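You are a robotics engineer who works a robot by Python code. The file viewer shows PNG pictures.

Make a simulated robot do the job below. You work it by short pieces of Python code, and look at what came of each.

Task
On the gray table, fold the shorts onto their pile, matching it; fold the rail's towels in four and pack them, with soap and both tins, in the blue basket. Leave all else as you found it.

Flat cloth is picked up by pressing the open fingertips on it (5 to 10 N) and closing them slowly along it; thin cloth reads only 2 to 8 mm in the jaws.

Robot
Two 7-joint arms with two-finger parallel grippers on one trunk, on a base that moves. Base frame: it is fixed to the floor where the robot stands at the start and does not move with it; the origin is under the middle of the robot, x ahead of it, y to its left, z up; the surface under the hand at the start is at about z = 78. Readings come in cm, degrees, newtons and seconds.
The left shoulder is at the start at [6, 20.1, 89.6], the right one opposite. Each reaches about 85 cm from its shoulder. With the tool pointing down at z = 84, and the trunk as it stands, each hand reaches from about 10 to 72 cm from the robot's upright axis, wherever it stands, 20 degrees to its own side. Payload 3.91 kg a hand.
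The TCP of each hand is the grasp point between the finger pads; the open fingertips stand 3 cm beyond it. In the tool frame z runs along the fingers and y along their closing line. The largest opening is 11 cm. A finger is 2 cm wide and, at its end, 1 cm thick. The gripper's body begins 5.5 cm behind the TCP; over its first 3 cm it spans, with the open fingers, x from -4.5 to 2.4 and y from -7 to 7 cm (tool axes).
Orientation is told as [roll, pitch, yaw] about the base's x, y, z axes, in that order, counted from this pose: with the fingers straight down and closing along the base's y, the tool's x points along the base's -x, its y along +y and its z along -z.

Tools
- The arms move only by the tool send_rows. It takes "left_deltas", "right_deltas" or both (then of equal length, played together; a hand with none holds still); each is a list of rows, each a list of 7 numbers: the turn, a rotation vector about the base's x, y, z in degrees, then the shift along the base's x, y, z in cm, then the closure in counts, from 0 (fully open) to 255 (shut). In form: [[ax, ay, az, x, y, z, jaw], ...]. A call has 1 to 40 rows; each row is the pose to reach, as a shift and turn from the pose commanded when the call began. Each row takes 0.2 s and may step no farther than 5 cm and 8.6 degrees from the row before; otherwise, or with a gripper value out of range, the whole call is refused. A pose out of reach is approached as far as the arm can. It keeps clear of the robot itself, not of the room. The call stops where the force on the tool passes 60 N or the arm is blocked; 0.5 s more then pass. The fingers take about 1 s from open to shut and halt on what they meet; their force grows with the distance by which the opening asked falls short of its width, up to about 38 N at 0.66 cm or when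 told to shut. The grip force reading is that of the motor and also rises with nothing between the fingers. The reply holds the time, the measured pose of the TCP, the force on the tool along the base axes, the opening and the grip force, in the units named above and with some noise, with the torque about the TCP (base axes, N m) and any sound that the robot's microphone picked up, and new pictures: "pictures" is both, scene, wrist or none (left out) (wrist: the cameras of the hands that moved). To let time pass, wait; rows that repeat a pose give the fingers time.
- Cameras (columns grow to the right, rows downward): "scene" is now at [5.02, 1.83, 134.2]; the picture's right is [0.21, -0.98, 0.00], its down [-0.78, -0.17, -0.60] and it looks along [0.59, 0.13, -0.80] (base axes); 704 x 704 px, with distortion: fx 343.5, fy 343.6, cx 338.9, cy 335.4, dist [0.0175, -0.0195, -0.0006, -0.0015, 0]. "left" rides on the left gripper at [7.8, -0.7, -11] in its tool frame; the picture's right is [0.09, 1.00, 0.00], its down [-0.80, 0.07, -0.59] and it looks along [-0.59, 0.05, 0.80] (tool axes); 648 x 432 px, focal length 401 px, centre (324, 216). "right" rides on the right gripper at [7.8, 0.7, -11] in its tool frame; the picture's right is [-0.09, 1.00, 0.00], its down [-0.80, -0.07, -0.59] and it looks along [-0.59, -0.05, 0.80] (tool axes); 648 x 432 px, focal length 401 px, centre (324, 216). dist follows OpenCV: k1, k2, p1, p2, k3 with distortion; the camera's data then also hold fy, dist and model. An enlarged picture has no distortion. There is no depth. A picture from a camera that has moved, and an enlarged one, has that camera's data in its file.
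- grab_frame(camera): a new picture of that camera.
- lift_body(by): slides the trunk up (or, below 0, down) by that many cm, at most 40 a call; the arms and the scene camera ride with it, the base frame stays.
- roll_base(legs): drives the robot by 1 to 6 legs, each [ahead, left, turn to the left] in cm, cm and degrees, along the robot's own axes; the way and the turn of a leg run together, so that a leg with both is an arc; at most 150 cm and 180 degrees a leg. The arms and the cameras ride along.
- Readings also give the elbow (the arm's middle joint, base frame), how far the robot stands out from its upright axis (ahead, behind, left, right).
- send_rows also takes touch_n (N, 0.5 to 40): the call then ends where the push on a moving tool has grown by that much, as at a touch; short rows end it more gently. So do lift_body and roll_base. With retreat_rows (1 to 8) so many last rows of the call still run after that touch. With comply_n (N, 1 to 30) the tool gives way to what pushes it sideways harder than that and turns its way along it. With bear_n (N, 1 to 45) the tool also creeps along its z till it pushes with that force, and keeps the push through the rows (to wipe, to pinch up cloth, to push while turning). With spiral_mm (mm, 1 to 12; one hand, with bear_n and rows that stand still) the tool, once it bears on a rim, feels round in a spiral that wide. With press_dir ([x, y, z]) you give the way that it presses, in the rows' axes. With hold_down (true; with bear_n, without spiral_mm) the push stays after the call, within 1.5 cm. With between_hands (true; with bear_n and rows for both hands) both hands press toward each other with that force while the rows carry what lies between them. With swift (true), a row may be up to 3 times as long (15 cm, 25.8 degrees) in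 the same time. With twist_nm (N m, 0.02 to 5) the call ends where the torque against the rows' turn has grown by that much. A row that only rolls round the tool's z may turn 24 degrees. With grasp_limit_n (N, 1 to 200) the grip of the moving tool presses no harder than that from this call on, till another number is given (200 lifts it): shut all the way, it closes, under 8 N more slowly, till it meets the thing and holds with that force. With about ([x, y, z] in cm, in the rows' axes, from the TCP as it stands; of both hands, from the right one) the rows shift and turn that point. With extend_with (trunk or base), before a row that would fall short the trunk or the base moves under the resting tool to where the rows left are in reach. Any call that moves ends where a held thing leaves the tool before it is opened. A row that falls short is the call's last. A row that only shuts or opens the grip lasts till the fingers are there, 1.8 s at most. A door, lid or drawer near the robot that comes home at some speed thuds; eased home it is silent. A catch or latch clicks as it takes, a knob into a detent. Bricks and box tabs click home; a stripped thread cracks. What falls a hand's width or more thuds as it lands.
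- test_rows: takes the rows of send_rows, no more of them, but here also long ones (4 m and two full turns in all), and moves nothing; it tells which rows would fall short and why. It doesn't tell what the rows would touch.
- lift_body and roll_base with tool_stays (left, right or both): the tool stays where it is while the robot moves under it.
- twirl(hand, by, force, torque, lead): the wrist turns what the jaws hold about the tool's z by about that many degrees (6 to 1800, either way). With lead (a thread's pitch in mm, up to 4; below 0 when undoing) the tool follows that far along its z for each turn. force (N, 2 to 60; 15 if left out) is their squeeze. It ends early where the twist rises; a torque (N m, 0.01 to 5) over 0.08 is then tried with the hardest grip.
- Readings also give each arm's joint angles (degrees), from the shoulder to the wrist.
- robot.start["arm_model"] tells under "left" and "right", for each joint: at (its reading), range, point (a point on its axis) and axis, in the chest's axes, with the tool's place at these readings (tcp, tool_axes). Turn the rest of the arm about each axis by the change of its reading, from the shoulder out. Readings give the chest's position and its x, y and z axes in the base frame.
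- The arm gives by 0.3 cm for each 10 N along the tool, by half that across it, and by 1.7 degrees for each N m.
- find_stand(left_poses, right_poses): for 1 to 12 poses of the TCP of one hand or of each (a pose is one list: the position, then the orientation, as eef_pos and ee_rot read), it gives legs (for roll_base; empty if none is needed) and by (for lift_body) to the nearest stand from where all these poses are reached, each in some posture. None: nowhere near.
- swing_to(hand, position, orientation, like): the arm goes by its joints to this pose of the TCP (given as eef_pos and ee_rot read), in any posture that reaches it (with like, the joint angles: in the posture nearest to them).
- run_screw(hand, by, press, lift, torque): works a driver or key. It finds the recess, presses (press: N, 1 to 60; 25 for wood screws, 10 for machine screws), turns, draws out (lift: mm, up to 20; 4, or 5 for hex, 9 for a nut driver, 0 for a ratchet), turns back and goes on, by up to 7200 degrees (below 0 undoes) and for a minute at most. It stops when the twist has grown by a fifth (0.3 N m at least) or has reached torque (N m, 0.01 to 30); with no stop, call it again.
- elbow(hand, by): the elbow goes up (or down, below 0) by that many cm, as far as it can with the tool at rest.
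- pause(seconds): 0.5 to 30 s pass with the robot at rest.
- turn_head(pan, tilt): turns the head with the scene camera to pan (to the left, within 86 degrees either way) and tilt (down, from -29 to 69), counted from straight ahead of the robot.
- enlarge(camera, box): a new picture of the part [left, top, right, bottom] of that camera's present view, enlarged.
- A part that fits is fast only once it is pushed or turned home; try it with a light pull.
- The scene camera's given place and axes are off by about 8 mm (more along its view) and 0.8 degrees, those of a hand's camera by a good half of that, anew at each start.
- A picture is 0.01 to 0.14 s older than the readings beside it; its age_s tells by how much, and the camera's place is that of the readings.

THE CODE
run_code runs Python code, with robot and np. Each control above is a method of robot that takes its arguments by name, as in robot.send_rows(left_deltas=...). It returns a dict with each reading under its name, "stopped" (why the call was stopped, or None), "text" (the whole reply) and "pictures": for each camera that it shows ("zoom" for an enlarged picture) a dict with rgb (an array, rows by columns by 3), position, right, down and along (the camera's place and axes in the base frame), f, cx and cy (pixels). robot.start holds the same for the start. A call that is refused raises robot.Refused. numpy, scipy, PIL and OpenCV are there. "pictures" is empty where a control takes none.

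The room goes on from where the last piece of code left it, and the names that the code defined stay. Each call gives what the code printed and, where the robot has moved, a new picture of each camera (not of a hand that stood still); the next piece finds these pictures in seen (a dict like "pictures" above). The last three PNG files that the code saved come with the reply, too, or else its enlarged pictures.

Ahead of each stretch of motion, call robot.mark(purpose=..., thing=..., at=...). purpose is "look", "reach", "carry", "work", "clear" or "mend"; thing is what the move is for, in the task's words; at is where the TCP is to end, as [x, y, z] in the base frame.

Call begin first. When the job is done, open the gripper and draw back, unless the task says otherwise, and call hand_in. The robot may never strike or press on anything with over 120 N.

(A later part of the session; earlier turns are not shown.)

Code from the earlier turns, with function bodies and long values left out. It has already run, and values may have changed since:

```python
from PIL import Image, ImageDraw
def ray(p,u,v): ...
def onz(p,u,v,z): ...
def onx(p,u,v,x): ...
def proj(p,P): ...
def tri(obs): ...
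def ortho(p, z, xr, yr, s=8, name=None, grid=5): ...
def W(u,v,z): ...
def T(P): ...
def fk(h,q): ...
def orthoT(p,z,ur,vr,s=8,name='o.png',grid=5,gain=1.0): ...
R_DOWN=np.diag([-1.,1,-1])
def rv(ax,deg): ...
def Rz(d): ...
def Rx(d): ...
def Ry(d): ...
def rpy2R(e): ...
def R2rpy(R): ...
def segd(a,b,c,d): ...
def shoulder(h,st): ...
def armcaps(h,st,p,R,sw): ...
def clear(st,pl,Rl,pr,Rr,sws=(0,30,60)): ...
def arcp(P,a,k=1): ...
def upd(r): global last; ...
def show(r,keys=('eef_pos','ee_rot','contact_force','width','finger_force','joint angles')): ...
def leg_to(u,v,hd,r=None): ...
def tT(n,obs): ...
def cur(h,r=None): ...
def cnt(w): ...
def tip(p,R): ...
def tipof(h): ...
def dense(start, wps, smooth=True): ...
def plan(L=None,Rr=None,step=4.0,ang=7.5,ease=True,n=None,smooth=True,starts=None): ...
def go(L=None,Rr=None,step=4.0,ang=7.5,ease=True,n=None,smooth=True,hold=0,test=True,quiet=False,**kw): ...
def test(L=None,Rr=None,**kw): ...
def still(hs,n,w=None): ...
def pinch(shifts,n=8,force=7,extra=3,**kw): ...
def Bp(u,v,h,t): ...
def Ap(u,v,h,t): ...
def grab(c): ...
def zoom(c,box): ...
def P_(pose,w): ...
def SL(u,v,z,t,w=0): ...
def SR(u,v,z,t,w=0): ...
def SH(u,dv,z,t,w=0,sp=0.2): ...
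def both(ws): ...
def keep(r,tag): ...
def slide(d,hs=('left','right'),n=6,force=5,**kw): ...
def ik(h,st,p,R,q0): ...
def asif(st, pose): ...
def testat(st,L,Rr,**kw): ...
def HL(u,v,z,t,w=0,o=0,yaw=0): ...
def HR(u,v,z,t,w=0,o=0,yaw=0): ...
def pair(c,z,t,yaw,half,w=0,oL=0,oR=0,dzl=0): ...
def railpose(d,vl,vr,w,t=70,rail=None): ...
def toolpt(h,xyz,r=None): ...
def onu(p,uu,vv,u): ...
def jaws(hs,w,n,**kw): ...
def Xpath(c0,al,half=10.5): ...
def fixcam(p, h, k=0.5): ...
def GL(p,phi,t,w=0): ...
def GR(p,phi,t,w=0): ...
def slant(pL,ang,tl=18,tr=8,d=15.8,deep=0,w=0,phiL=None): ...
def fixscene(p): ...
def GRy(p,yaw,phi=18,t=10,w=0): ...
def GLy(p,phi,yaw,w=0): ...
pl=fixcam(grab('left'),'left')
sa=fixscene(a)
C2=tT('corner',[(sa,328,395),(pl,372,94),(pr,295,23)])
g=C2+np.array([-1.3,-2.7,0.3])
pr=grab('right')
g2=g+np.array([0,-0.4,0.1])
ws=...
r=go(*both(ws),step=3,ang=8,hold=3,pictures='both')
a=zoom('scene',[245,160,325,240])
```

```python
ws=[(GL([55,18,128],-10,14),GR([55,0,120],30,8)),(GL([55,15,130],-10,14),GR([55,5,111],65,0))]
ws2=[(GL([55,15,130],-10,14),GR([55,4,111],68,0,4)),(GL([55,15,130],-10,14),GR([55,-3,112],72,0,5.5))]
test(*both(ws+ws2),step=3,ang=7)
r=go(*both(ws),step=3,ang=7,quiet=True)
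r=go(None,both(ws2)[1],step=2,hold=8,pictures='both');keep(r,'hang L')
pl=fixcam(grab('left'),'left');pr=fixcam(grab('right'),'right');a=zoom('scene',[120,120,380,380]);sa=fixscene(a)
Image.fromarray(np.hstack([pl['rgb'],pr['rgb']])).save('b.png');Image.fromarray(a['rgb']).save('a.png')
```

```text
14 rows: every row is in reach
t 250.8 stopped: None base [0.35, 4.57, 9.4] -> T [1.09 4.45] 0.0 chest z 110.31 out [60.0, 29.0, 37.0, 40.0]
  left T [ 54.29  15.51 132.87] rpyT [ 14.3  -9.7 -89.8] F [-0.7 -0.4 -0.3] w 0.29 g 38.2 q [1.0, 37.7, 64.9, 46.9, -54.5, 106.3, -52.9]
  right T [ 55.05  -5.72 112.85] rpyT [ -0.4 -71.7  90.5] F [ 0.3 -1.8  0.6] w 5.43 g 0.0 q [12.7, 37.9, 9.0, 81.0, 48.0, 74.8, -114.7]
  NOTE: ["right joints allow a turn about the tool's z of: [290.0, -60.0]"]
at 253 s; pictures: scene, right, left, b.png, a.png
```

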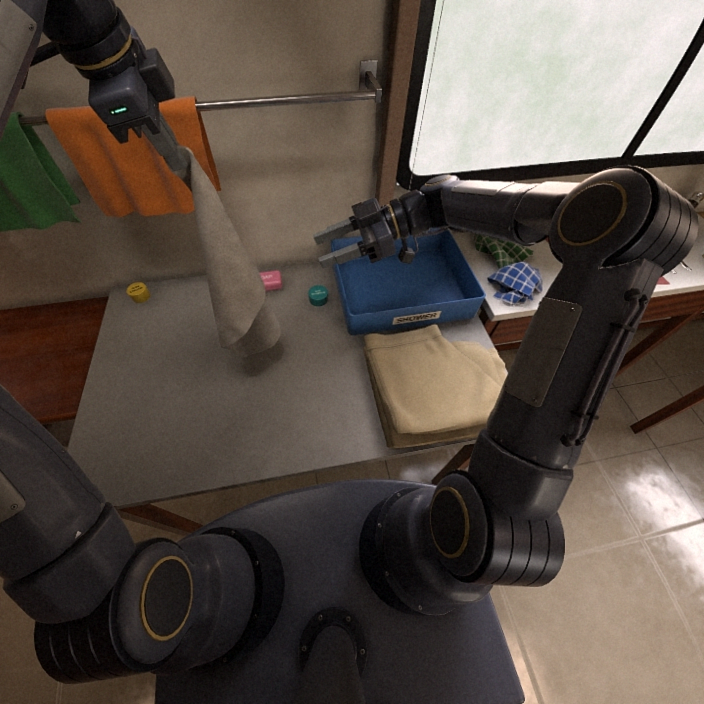

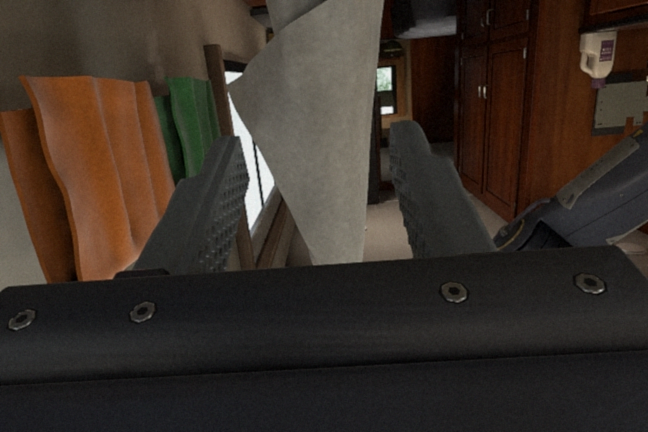

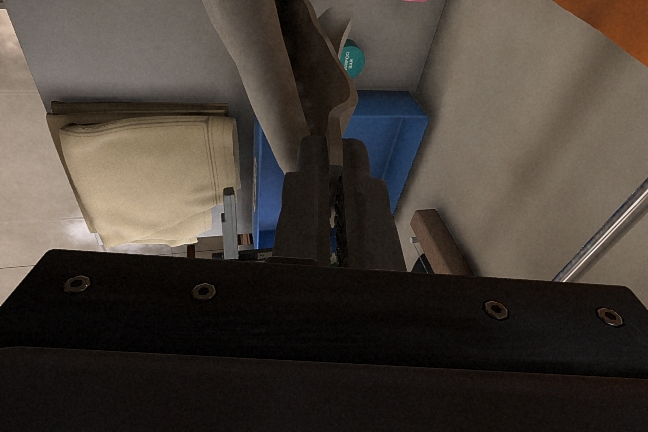

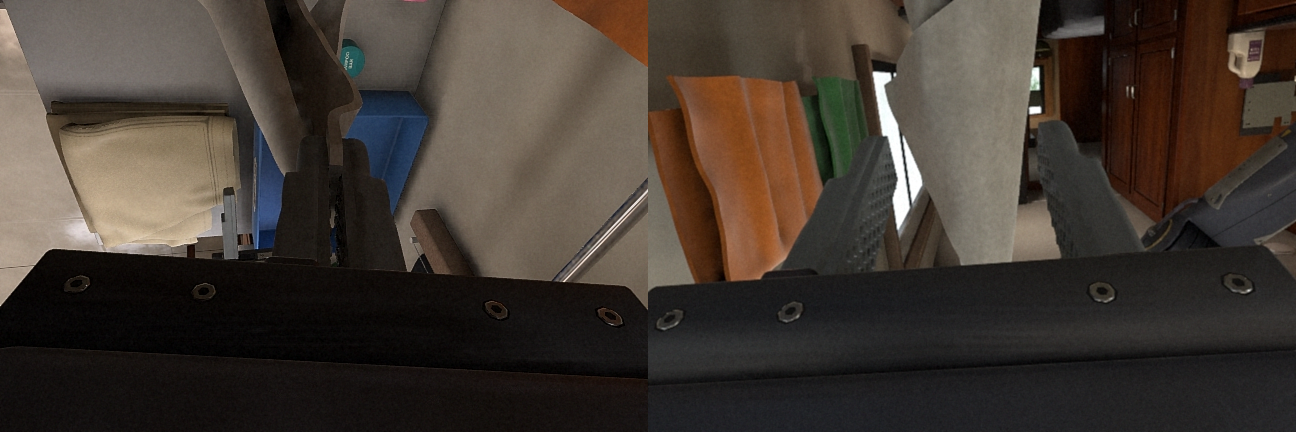

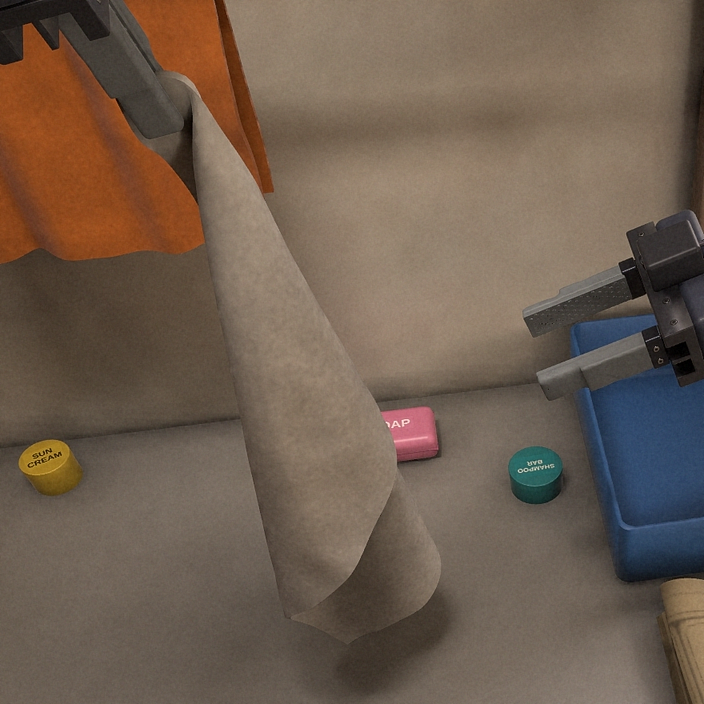

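```python
def GLz(p,yaw,phi=-10,t=14,w=0): R=Rx(phi)@Ry(-t)@Rz(yaw)@R_DOWN;return (tip(p,R),R,w)
r=go([GLz([55,15,130],-160)],[GR([56,-2.5,111],72,0,5.5)],ang=5,hold=8,quiet=True)
pl=fixcam(grab('left'),'left');pr=fixcam(grab('right'),'right');a=zoom('scene',[150,150,370,370]);sa=fixscene(a)
Image.fromarray(np.hstack([pl['rgb'],pr['rgb']])).save('b.png');Image.fromarray(a['rgb']).save('a.png');show(r)
```

```text
t 262.5 stopped: None base [0.35, 4.57, 9.4] -> T [1.09 4.45] 0.0 chest z 110.25 out [60.0, 29.0, 37.0, 40.0]
  left T [ 54.25  15.65 132.8 ] rpyT [  14.4    9.1 -157.5] F [-0.8 -0.4 -0.2] w 0.29 g 38.1 q [2.0, 39.0, 68.8, 46.4, -56.8, 107.8, -122.4]
  right T [ 56.01  -5.38 111.97] rpyT [  0.7 -72.1  89.5] F [ 0.3 -1.6  0.7] w 5.43 g 0.1 q [12.5, 40.2, 9.1, 79.0, 48.0, 74.7, -114.5]
  NOTE: ["left joints allow a turn about the tool's z of: [50.0, -310.0]", "right joints allow a turn about the tool's z of: [290.0, -60.0]"]
at 263 s; pictures: scene, right, left, b.png, a.png
```

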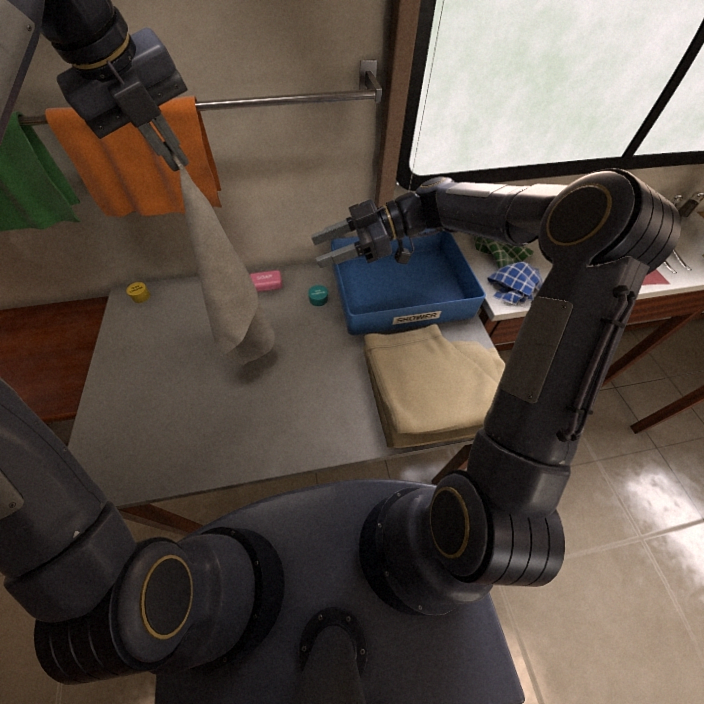

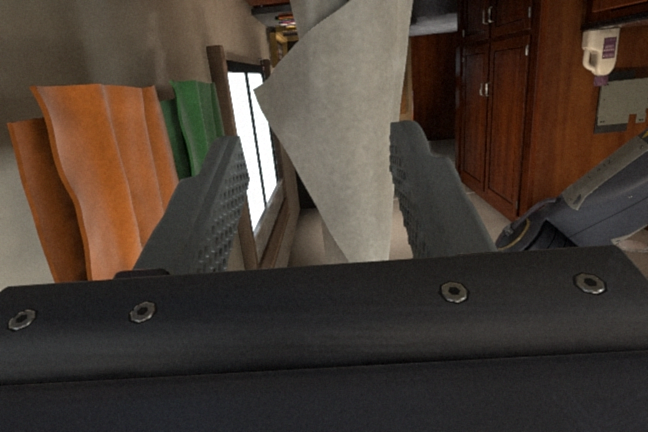

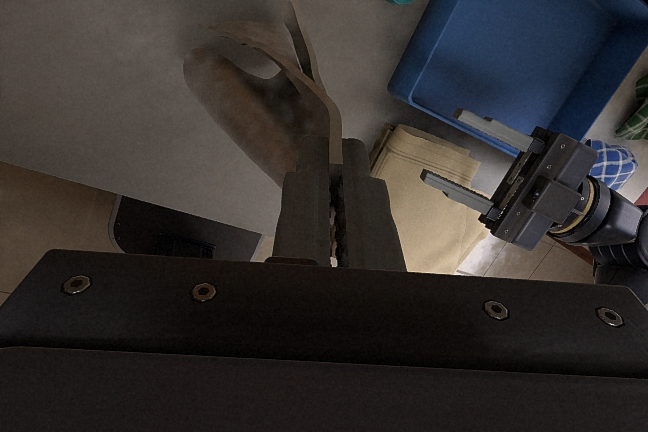

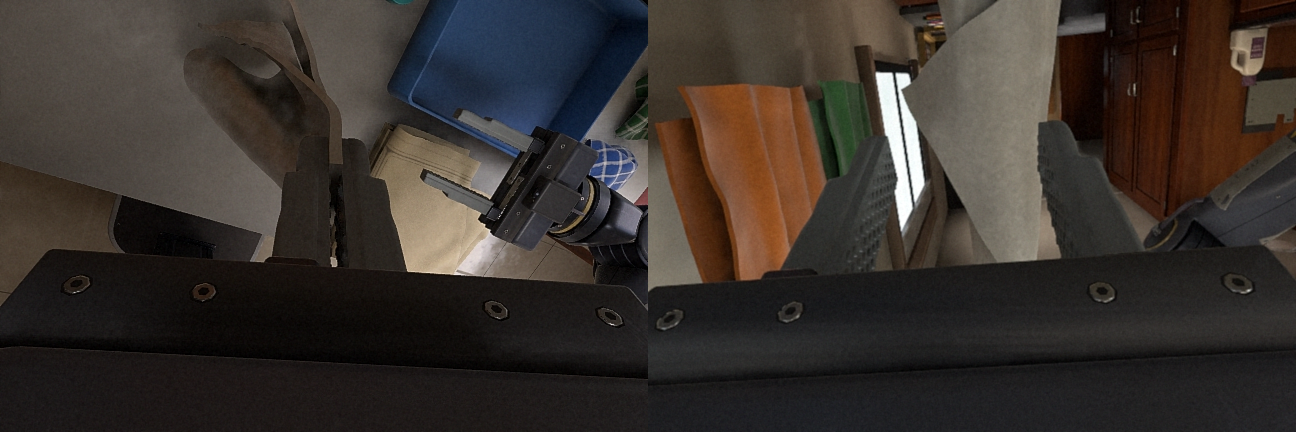

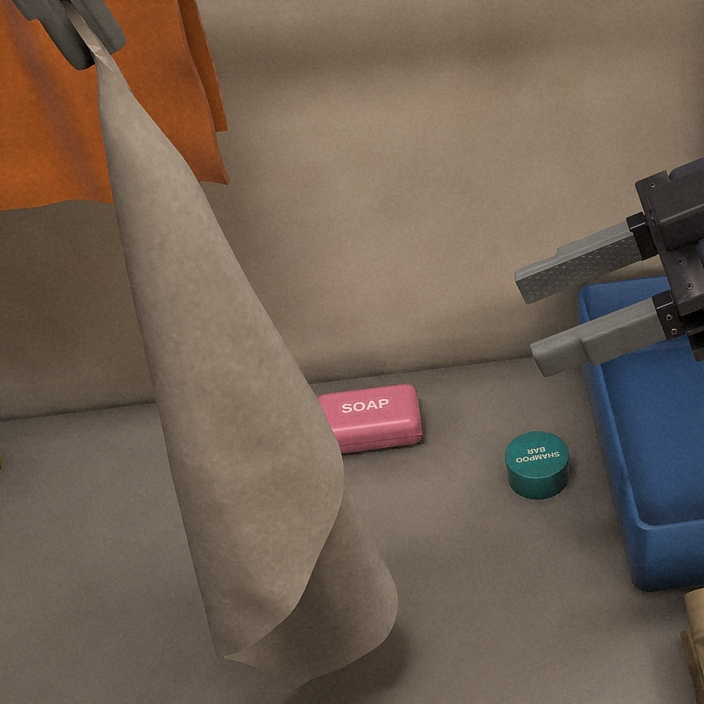

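```python
r=go([GLz([55,15,135],-160,-10,24)],[GR([56,-2.5,116],72,0,5.5)],step=2,hold=10,quiet=True)
pl=fixcam(grab('left'),'left');pr=fixcam(grab('right'),'right');a=zoom('scene',[140,120,370,350]);sa=fixscene(a)
Image.fromarray(np.hstack([pl['rgb'],pr['rgb']])).save('b.png');Image.fromarray(a['rgb']).save('a.png');show(r)
```

```text
t 265.8 stopped: None base [0.35, 4.57, 9.4] -> T [1.09 4.45] 0.0 chest z 110.25 out [60.0, 29.0, 37.0, 40.0]
  left T [ 53.74  15.51 137.7 ] rpyT [  18.1   18.6 -155.2] F [-1.2 -0.5 -0.4] w 0.29 g 37.8 q [-1.0, 34.3, 67.8, 45.7, -60.3, 104.1, -123.0]
  right T [ 56.03  -5.38 116.89] rpyT [  0.7 -72.1  89.5] F [ 0.3 -1.8  0.1] w 5.43 g 0.1 q [11.0, 36.6, 9.8, 76.0, 47.6, 77.3, -108.0]
  NOTE: ["left joints allow a turn about the tool's z of: [50.0, -300.0]", "right joints allow a turn about the tool's z of: [290.0, -70.0]"]
at 268 s; pictures: scene, right, left, b.png, a.png
```

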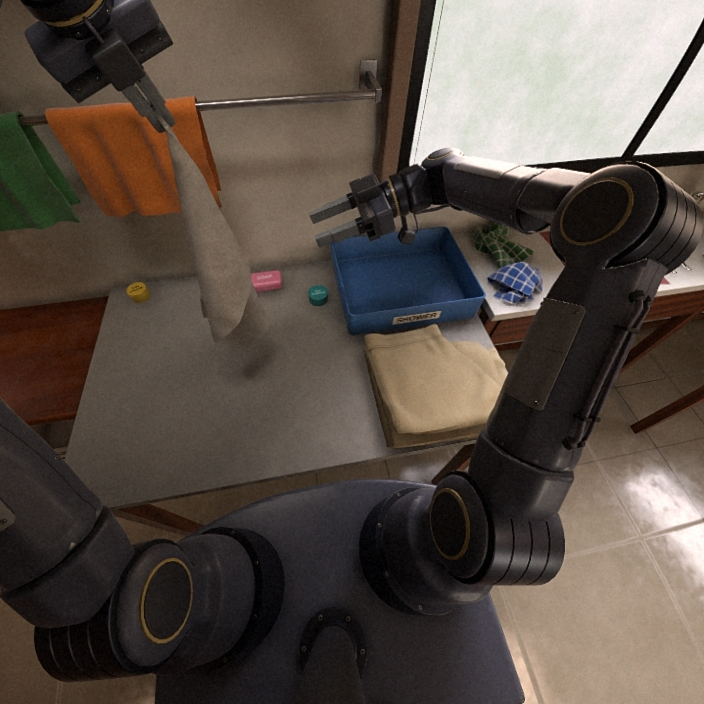

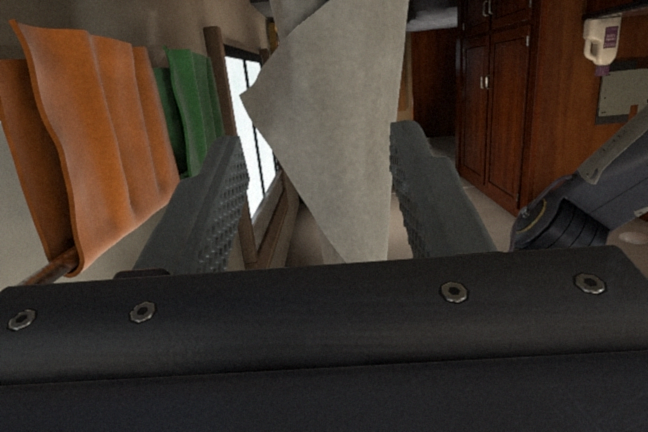

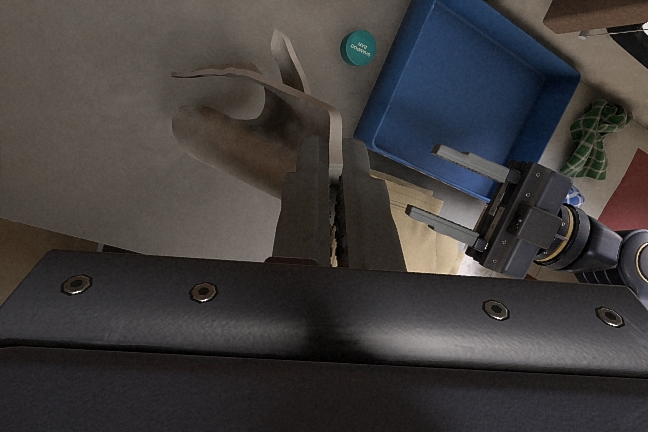

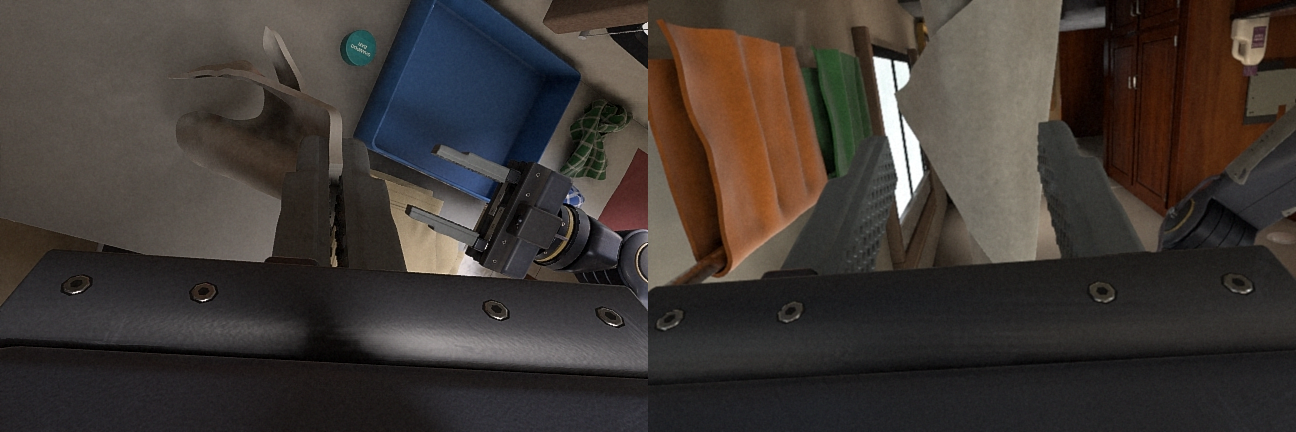

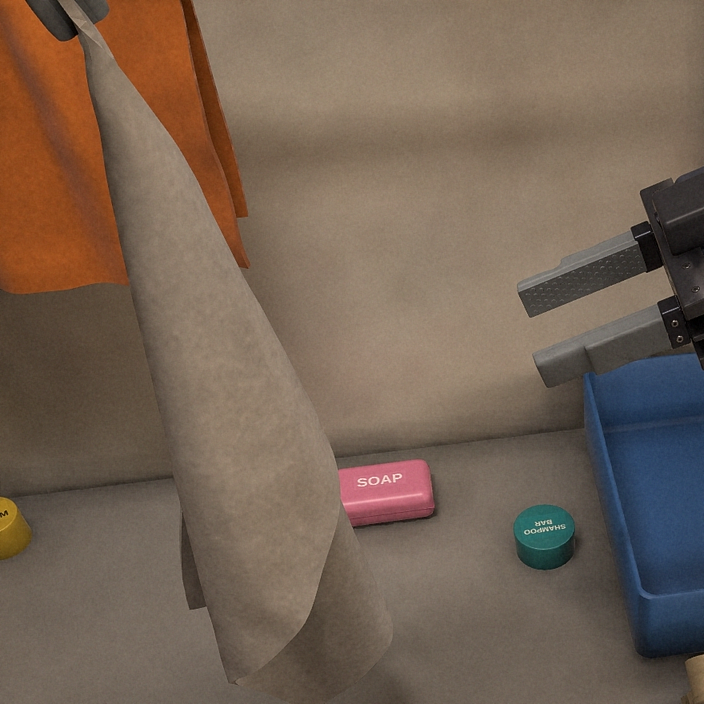

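```python
ws=[GLz([54,14,134],-170,-38,2)]
test(ws,None,ang=5)
r=go(ws,None,ang=5,hold=10,quiet=True)
pl=fixcam(grab('left'),'left');pr=fixcam(grab('right'),'right');a=zoom('scene',[140,120,370,350]);sa=fixscene(a)
Image.fromarray(np.hstack([pl['rgb'],pr['rgb']])).save('b.png');Image.fromarray(a['rgb']).save('a.png');show(r)
```

```text
9 rows: every row is in reach
t 271.4 stopped: None base [0.35, 4.57, 9.4] -> T [1.09 4.45] 0.0 chest z 110.25 out [62.0, 29.0, 37.0, 40.0]
  left T [ 53.9   15.87 136.36] rpyT [  37.7   -4.7 -170.6] F [-0.8  0.5 -0.6] w 0.29 g 37.8 q [7.1, 43.9, 79.2, 32.6, -38.9, 110.3, -131.0]
  right T [ 56.04  -5.36 116.89] rpyT [  0.7 -72.1  89.5] F [ 0.3 -1.7  0.4] w 5.43 g 0.0 q [11.0, 36.5, 9.8, 76.0, 47.6, 77.3, -108.0]
  NOTE: ["left joints allow a turn about the tool's z of: [40.0, -310.0]"]
at 273 s; pictures: scene, left, b.png, a.png
```

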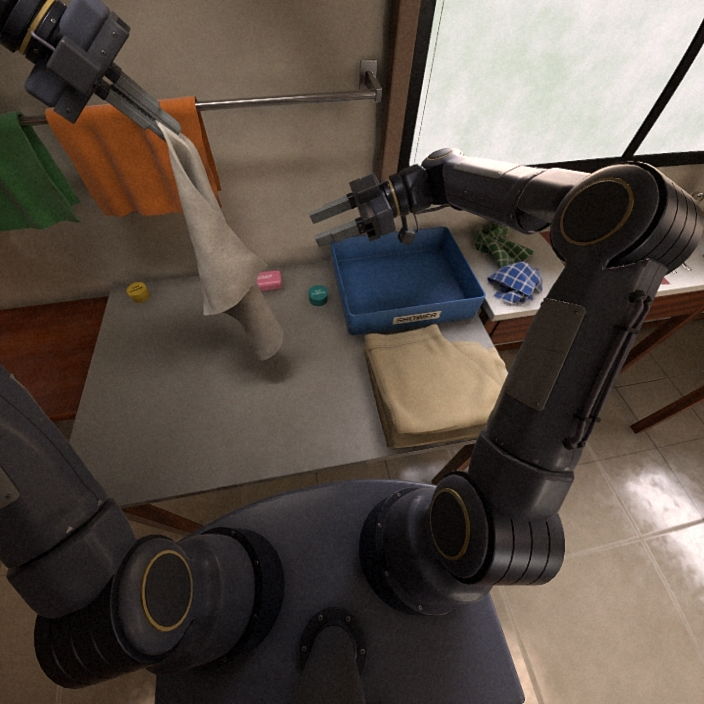

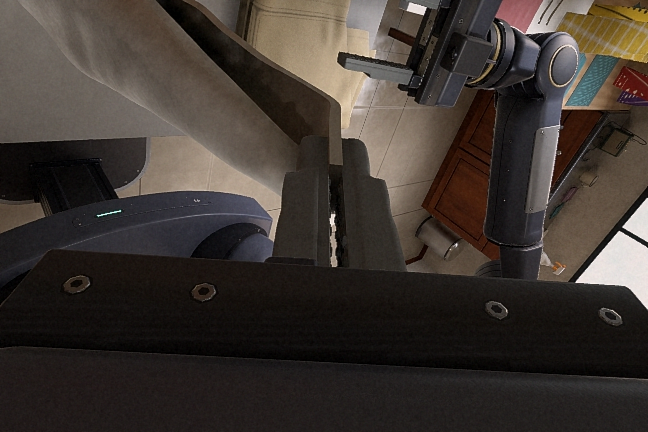

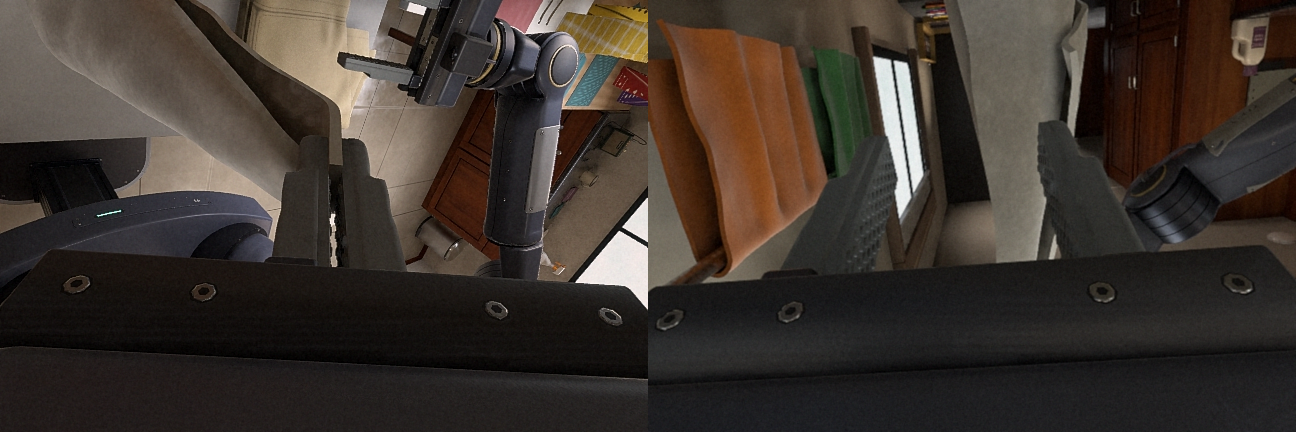

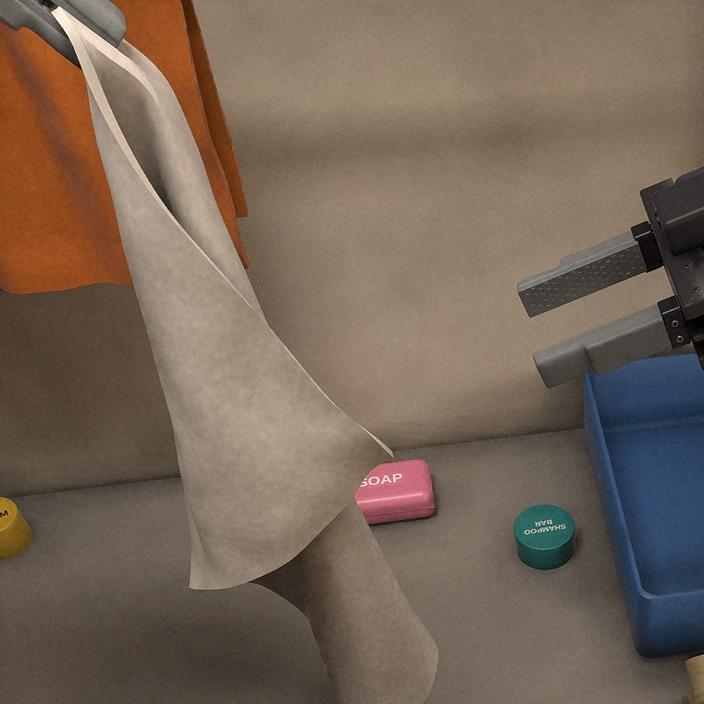

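```python
a=zoom('scene',[190,200,320,330]);sa=fixscene(a);b=zoom('right',[290,0,500,180]);sb=fixcam(b,'right')
print(b['f'],b['cx'],b['cy'])
```

```text
961.4 153.6 518.4
at 273 s; pictures: 352_zoom.png, 353_zoom.png
```

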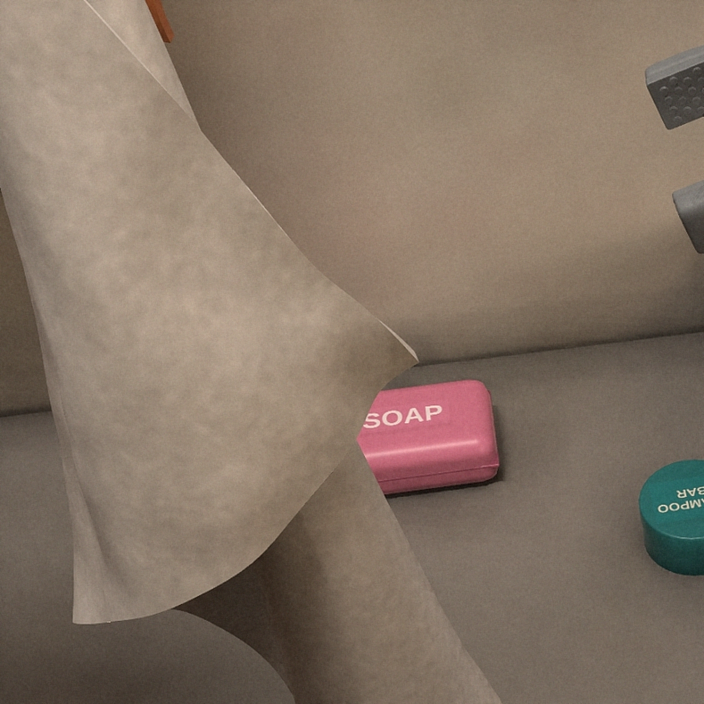

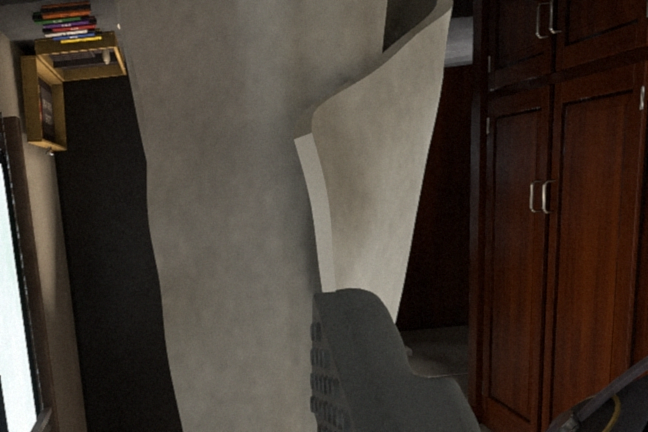

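```python
C3=tT('corner',[(sa,418,360),(sb,302,137)])
print('long edge',onu(sa,300,510,C3[0]-1.5),'short edge',onu(sa,250,185,C3[0]-0.5))
phi=60;ax=np.array([0,np.sin(np.radians(phi)),-np.cos(np.radians(phi))]);up=np.array([0,np.cos(np.radians(phi)),np.sin(np.radians(phi))])
g=C3+ax*3.2+up*1.1+[-0.4,0,0];print(g)
r=go(None,[GR(g-ax*6,phi+3,0,4.5),GR(g,phi,0,4.5)],step=2,hold=1,pictures='both');keep(r,'corner3 in')
a=zoom('scene',[210,210,320,320])
```

```text
corner [ 51.96   6.73 112.65] [0.01 0.01]
long edge [ 50.46  11.48 108.08] short edge [ 51.46  10.16 120.36]
[ 51.56  10.05 112.  ]
t 275.4 stopped: None base [0.35, 4.57, 9.4] -> T [1.09 4.45] 0.0 chest z 110.29 out [62.0, 29.0, 37.0, 35.0]
  left T [ 53.89  15.91 136.36] rpyT [  37.8   -4.7 -170.6] F [-0.9  0.6 -0.8] w 0.29 g 37.9 q [7.2, 43.9, 79.2, 32.7, -38.9, 110.3, -131.0]
  right T [ 51.48   7.53 113.47] rpyT [ -0.7 -60.2  90.5] F [ 0.5 -2.1  0.1] w 4.52 g 0.0 q [-5.9, 34.4, 9.3, 89.3, 42.8, 54.5, -102.1]
  NOTE: ["right joints allow a turn about the tool's z of: [290.0, -140.0]"]
at 276 s; pictures: scene, right, 356_zoom.png
```

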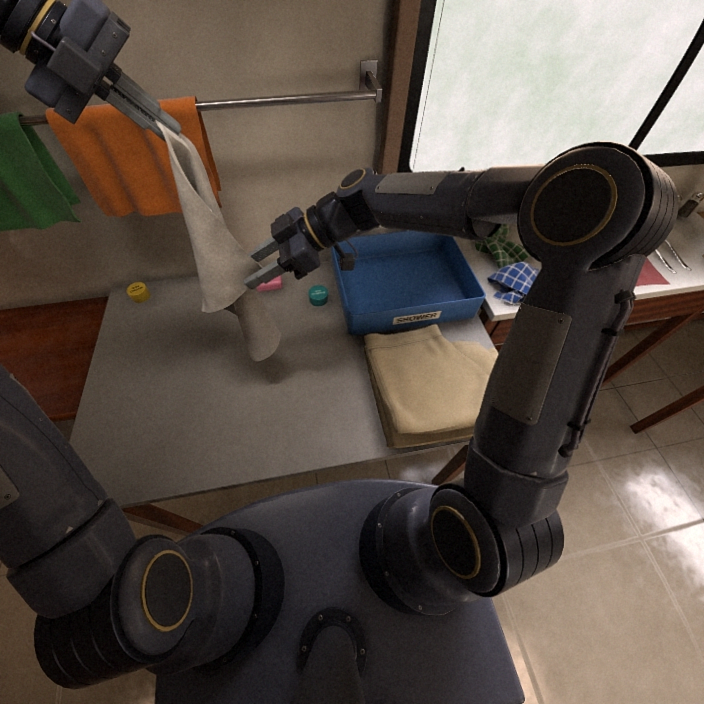

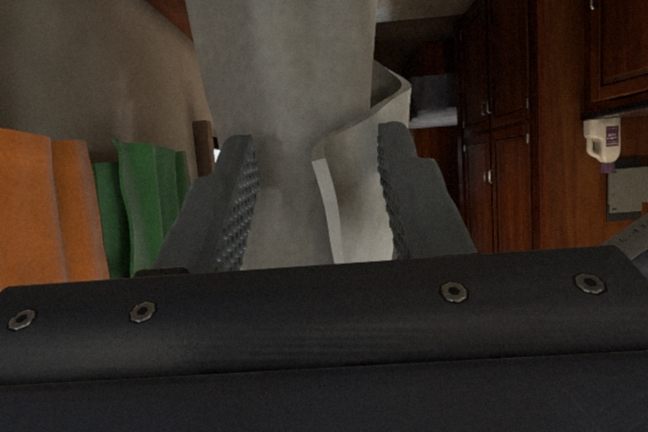

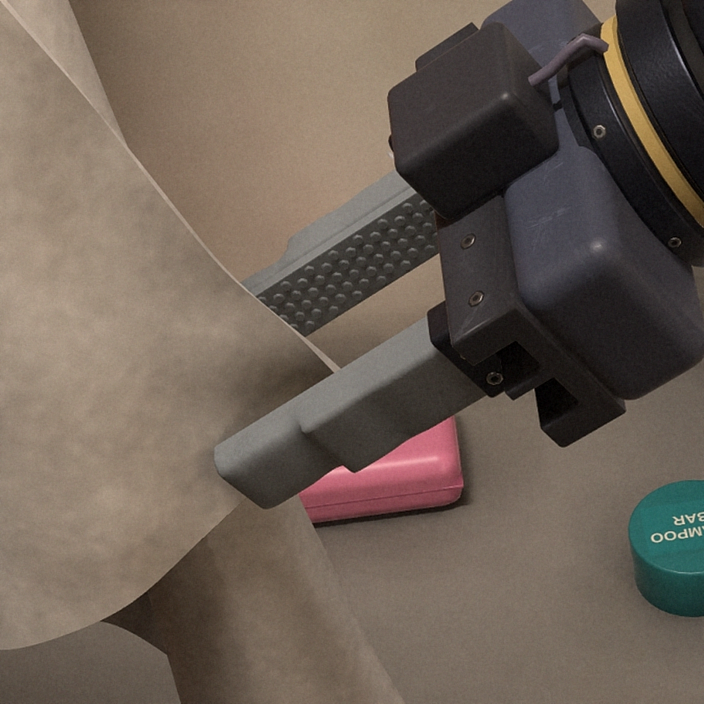

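```python
r=go(None,[GR(g-ax*0.3,phi,0,0)],n=3,ease=False,hold=2)
ws=[(GLz([54,17,131],-140,-25,8),GR([53,4,115],45,4)),(GLz([55,20.5,127],-110,-14,14),GR([54.5,0.5,121],20,12)),(HL(55,22,124,18,o=5),HR(55,-0.8,124,18,o=4))]
test(*both(ws),step=3,ang=7)
r=go(*both(ws),step=3,ang=7,hold=4,pictures='both');keep(r,'flat hang2')
a=zoom('scene',[120,150,380,410])
```

```text
t 278.3 stopped: None base [0.35, 4.57, 9.4] -> T [1.09 4.45] 0.0 chest z 110.29 out [62.0, 29.0, 37.0, 35.0]
  left T [ 53.89  15.92 136.36] rpyT [  37.8   -4.7 -170.6] F [-0.9  0.7 -0.8] w 0.29 g 38.2 q [7.2, 43.9, 79.2, 32.7, -38.9, 110.3, -131.0]
  right T [ 51.54   7.21 113.72] rpyT [  0.3 -59.6  89.4] F [ 0.3 -1.5  0.5] w 0.67 g 23.2 q [-6.1, 34.0, 8.9, 88.8, 42.0, 55.2, -100.7]
  NOTE: ["right joints allow a turn about the tool's z of: [280.0, -140.0]"]
14 rows: every row is in reach
t 283.0 stopped: None base [0.35, 4.57, 9.4] -> T [1.09 4.45] 0.0 chest z 110.23 out [57.0, 29.0, 44.0, 30.0]
  left T [ 54.04  22.11 126.85] rpyT [ 18.   -5.  -91.5] F [-1.  -3.9  1. ] w 0.29 g 38.1 q [19.2, 29.0, 62.8, 67.3, -47.9, 91.1, -58.9]
  right T [ 54.12  -0.91 126.84] rpyT [-17.7  -3.9  91.5] F [ 0.3  2.9 -0.8] w 0.67 g 22.7 q [-37.7, 29.0, -10.8, 61.6, -16.8, 81.4, -64.2]
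  NOTE: ["left joints allow a turn about the tool's z of: [120.0, -240.0]", "right joints allow a turn about the tool's z of: [270.0, -110.0]"]
at 284 s; pictures: scene, right, left, 363_zoom.png
```

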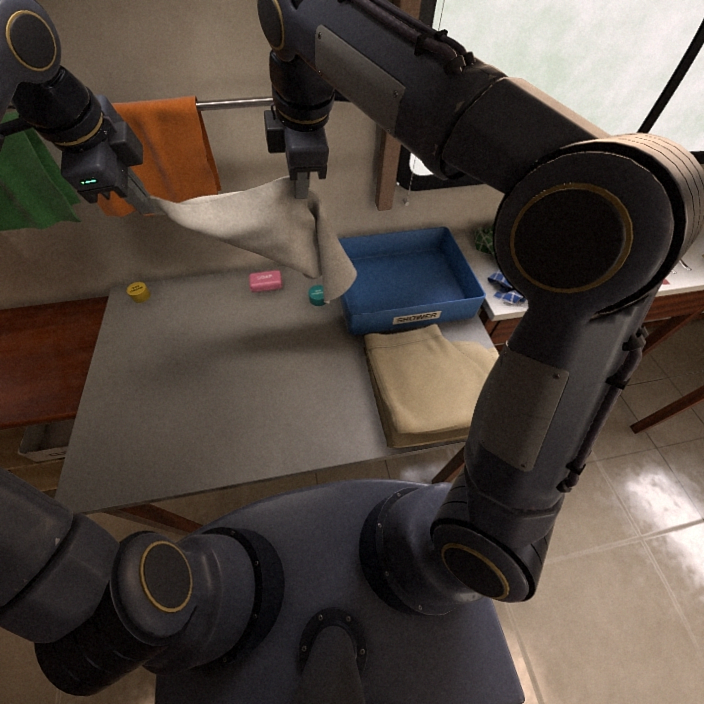

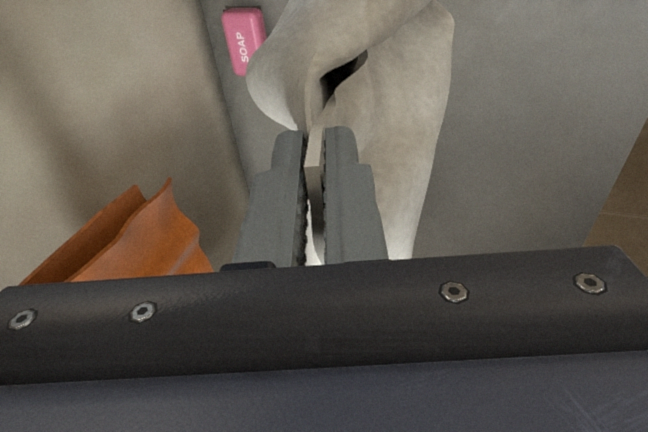

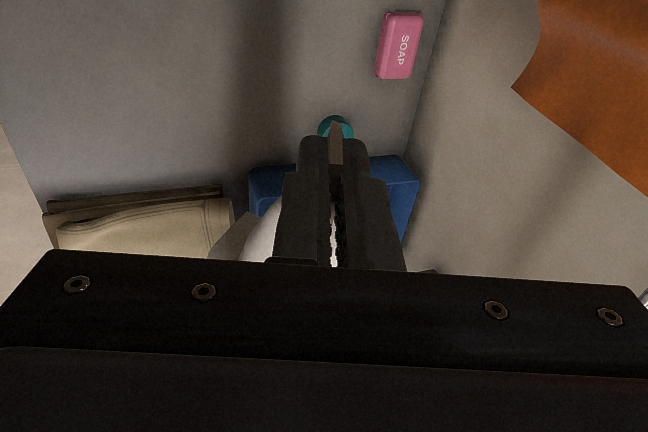

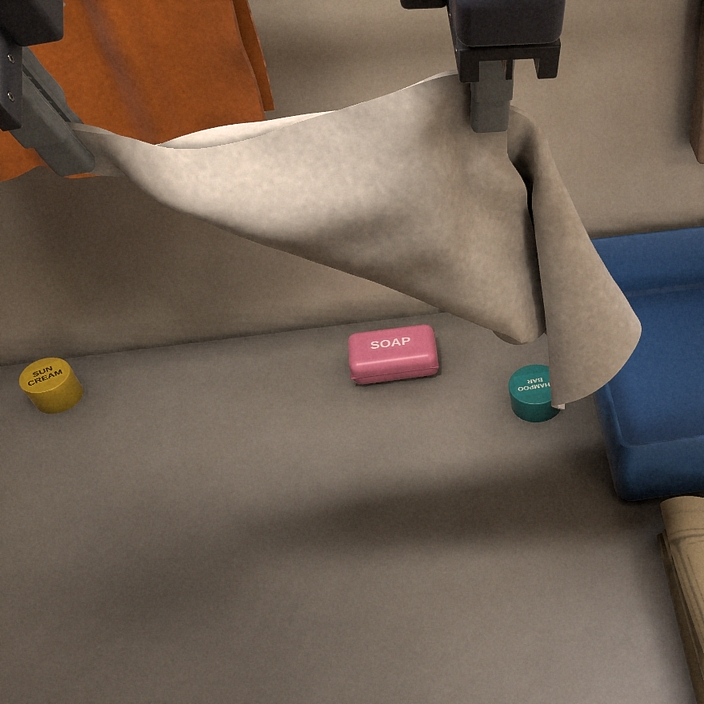

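```python
ws=[(GLz([55,20.5,127],-110,-14,14),GR([54.5,0.5,121],20,12)),(GLz([54,17,131],-140,-25,8),GR([53,4,115],45,4)),(GLz([54,14,134],-170,-38,2),GR(g-ax*0.5,phi,0))]
r=go(*both(ws),step=3,ang=7,quiet=True)
r=go(None,[GR(g-ax*1.0,phi,0,3.2),GR(g-ax*2.5,phi,0,3.2)],n=4,hold=6,pictures='both');keep(r,'corner3 again')
a=zoom('scene',[210,210,320,320]);b=zoom('right',[220,40,460,260])
```

```text
t 291.8 stopped: None base [0.35, 4.57, 9.4] -> T [1.09 4.45] 0.0 chest z 110.31 out [62.0, 29.0, 37.0, 36.0]
  left T [ 53.94  16.   136.39] rpyT [  38.1   -4.4 -171. ] F [-1.   0.7 -0.7] w 0.29 g 38.1 q [7.5, 43.9, 79.6, 32.8, -39.0, 110.2, -131.4]
  right T [ 51.58   5.33 114.76] rpyT [  0.  -60.   90.1] F [ 0.3 -1.5  0.6] w 3.17 g 0.0 q [-3.9, 32.4, 9.3, 88.2, 41.1, 58.2, -100.6]
  NOTE: ["right joints allow a turn about the tool's z of: [280.0, -140.0]"]
at 292 s; pictures: scene, right, left, 369_zoom.png, 370_zoom.png
```

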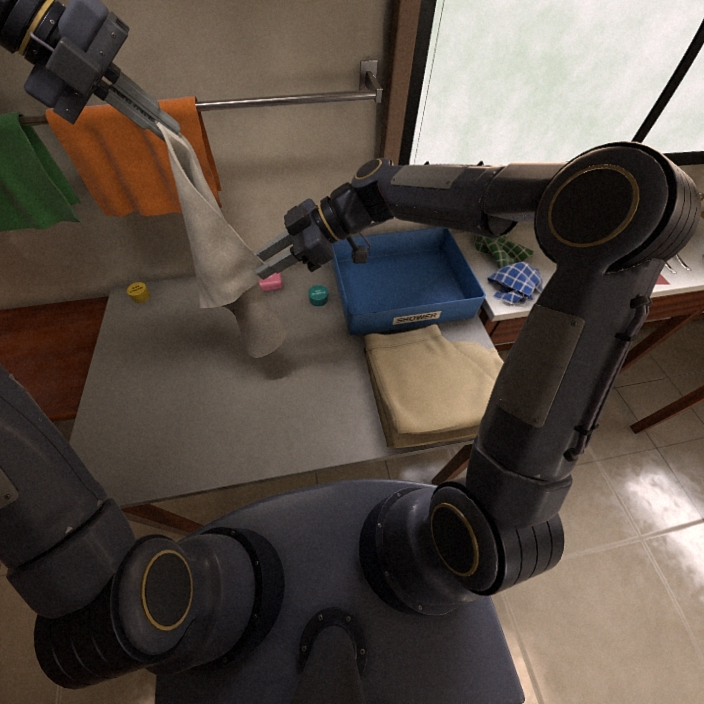

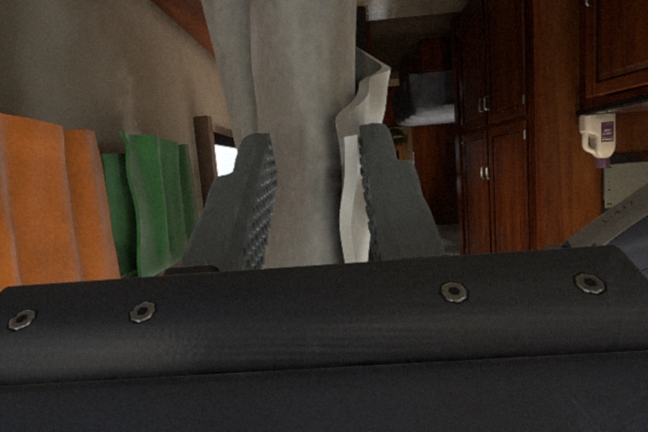

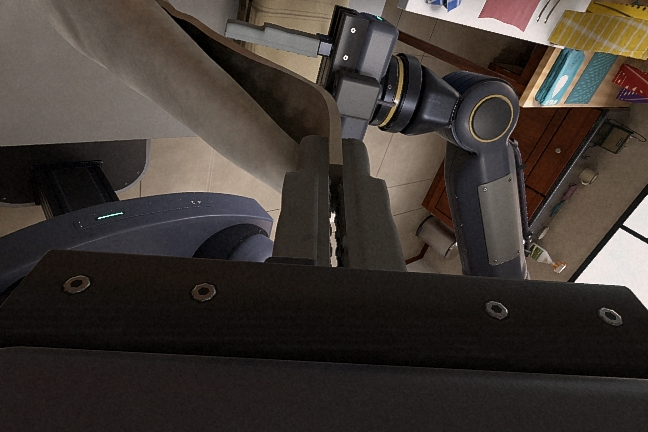

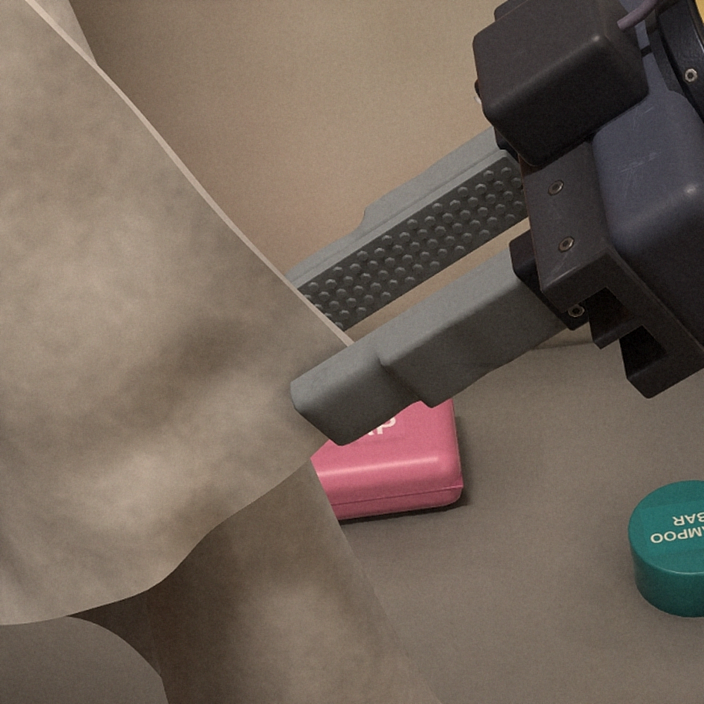

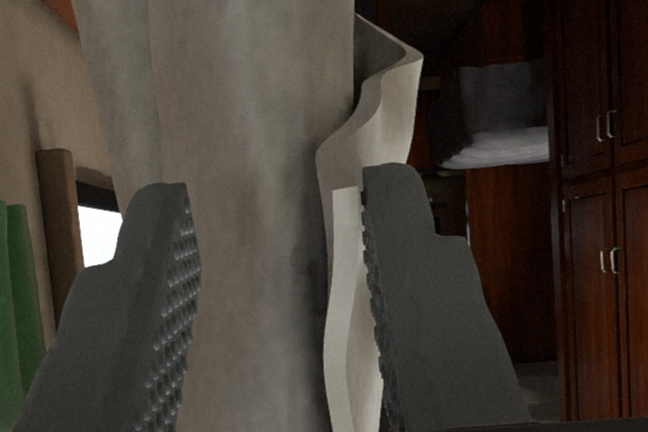

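```python
g3=g-ax*2.1+[-1.1,0,0]
r=go(None,[GR(g3,phi,0,0)],n=3,ease=False,hold=2)
if r['right_width']<0.5:
    ws=[(GLz([54,17,131],-140,-25,8),GR([53,3.5,116],45,4)),(GLz([55,20.5,127],-110,-14,14),GR([54.5,0,122],20,12)),(HL(55,22,124,18,o=5),HR(55,-1.0,125,18,o=4))]
    r=go(*both(ws),step=3,ang=7,hold=4,pictures='both');keep(r,'flat hang3')
    a=zoom('scene',[120,150,380,410])
```

```text
t 293.5 stopped: None base [0.35, 4.57, 9.4] -> T [1.09 4.45] 0.0 chest z 110.31 out [62.0, 29.0, 37.0, 36.0]
  left T [ 53.94  16.01 136.39] rpyT [  38.1   -4.4 -171. ] F [-1.1  0.6 -0.8] w 0.29 g 37.8 q [7.5, 44.0, 79.6, 32.7, -39.0, 110.2, -131.5]
  right T [ 50.4    5.57 114.52] rpyT [  0.2 -59.9  89.9] F [ 0.3 -1.5  0.4] w 0.29 g 37.8 q [-3.9, 31.1, 9.8, 91.1, 41.7, 56.8, -101.4]
  NOTE: ["right joints allow a turn about the tool's z of: [290.0, -140.0]"]
t 298.6 stopped: None base [0.35, 4.57, 9.4] -> T [1.09 4.45] 0.0 chest z 110.21 out [57.0, 29.0, 44.0, 30.0]
  left T [ 54.05  22.18 126.84] rpyT [ 17.9  -4.7 -91.5] F [-0.8 -0.6  0.5] w 0.29 g 38.3 q [18.9, 29.0, 62.5, 67.1, -48.0, 91.3, -59.1]
  right T [ 54.09  -1.24 127.87] rpyT [-18.   -3.6  91.4] F [ 0.3 -0.6 -0.1] w 0.27 g 38.5 q [-36.8, 28.9, -9.0, 59.7, -18.1, 83.3, -64.0]
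  NOTE: ["left joints allow a turn about the tool's z of: [120.0, -240.0]", "right joints allow a turn about the tool's z of: [270.0, -110.0]"]
at 300 s; pictures: scene, right, left, 376_zoom.png
```

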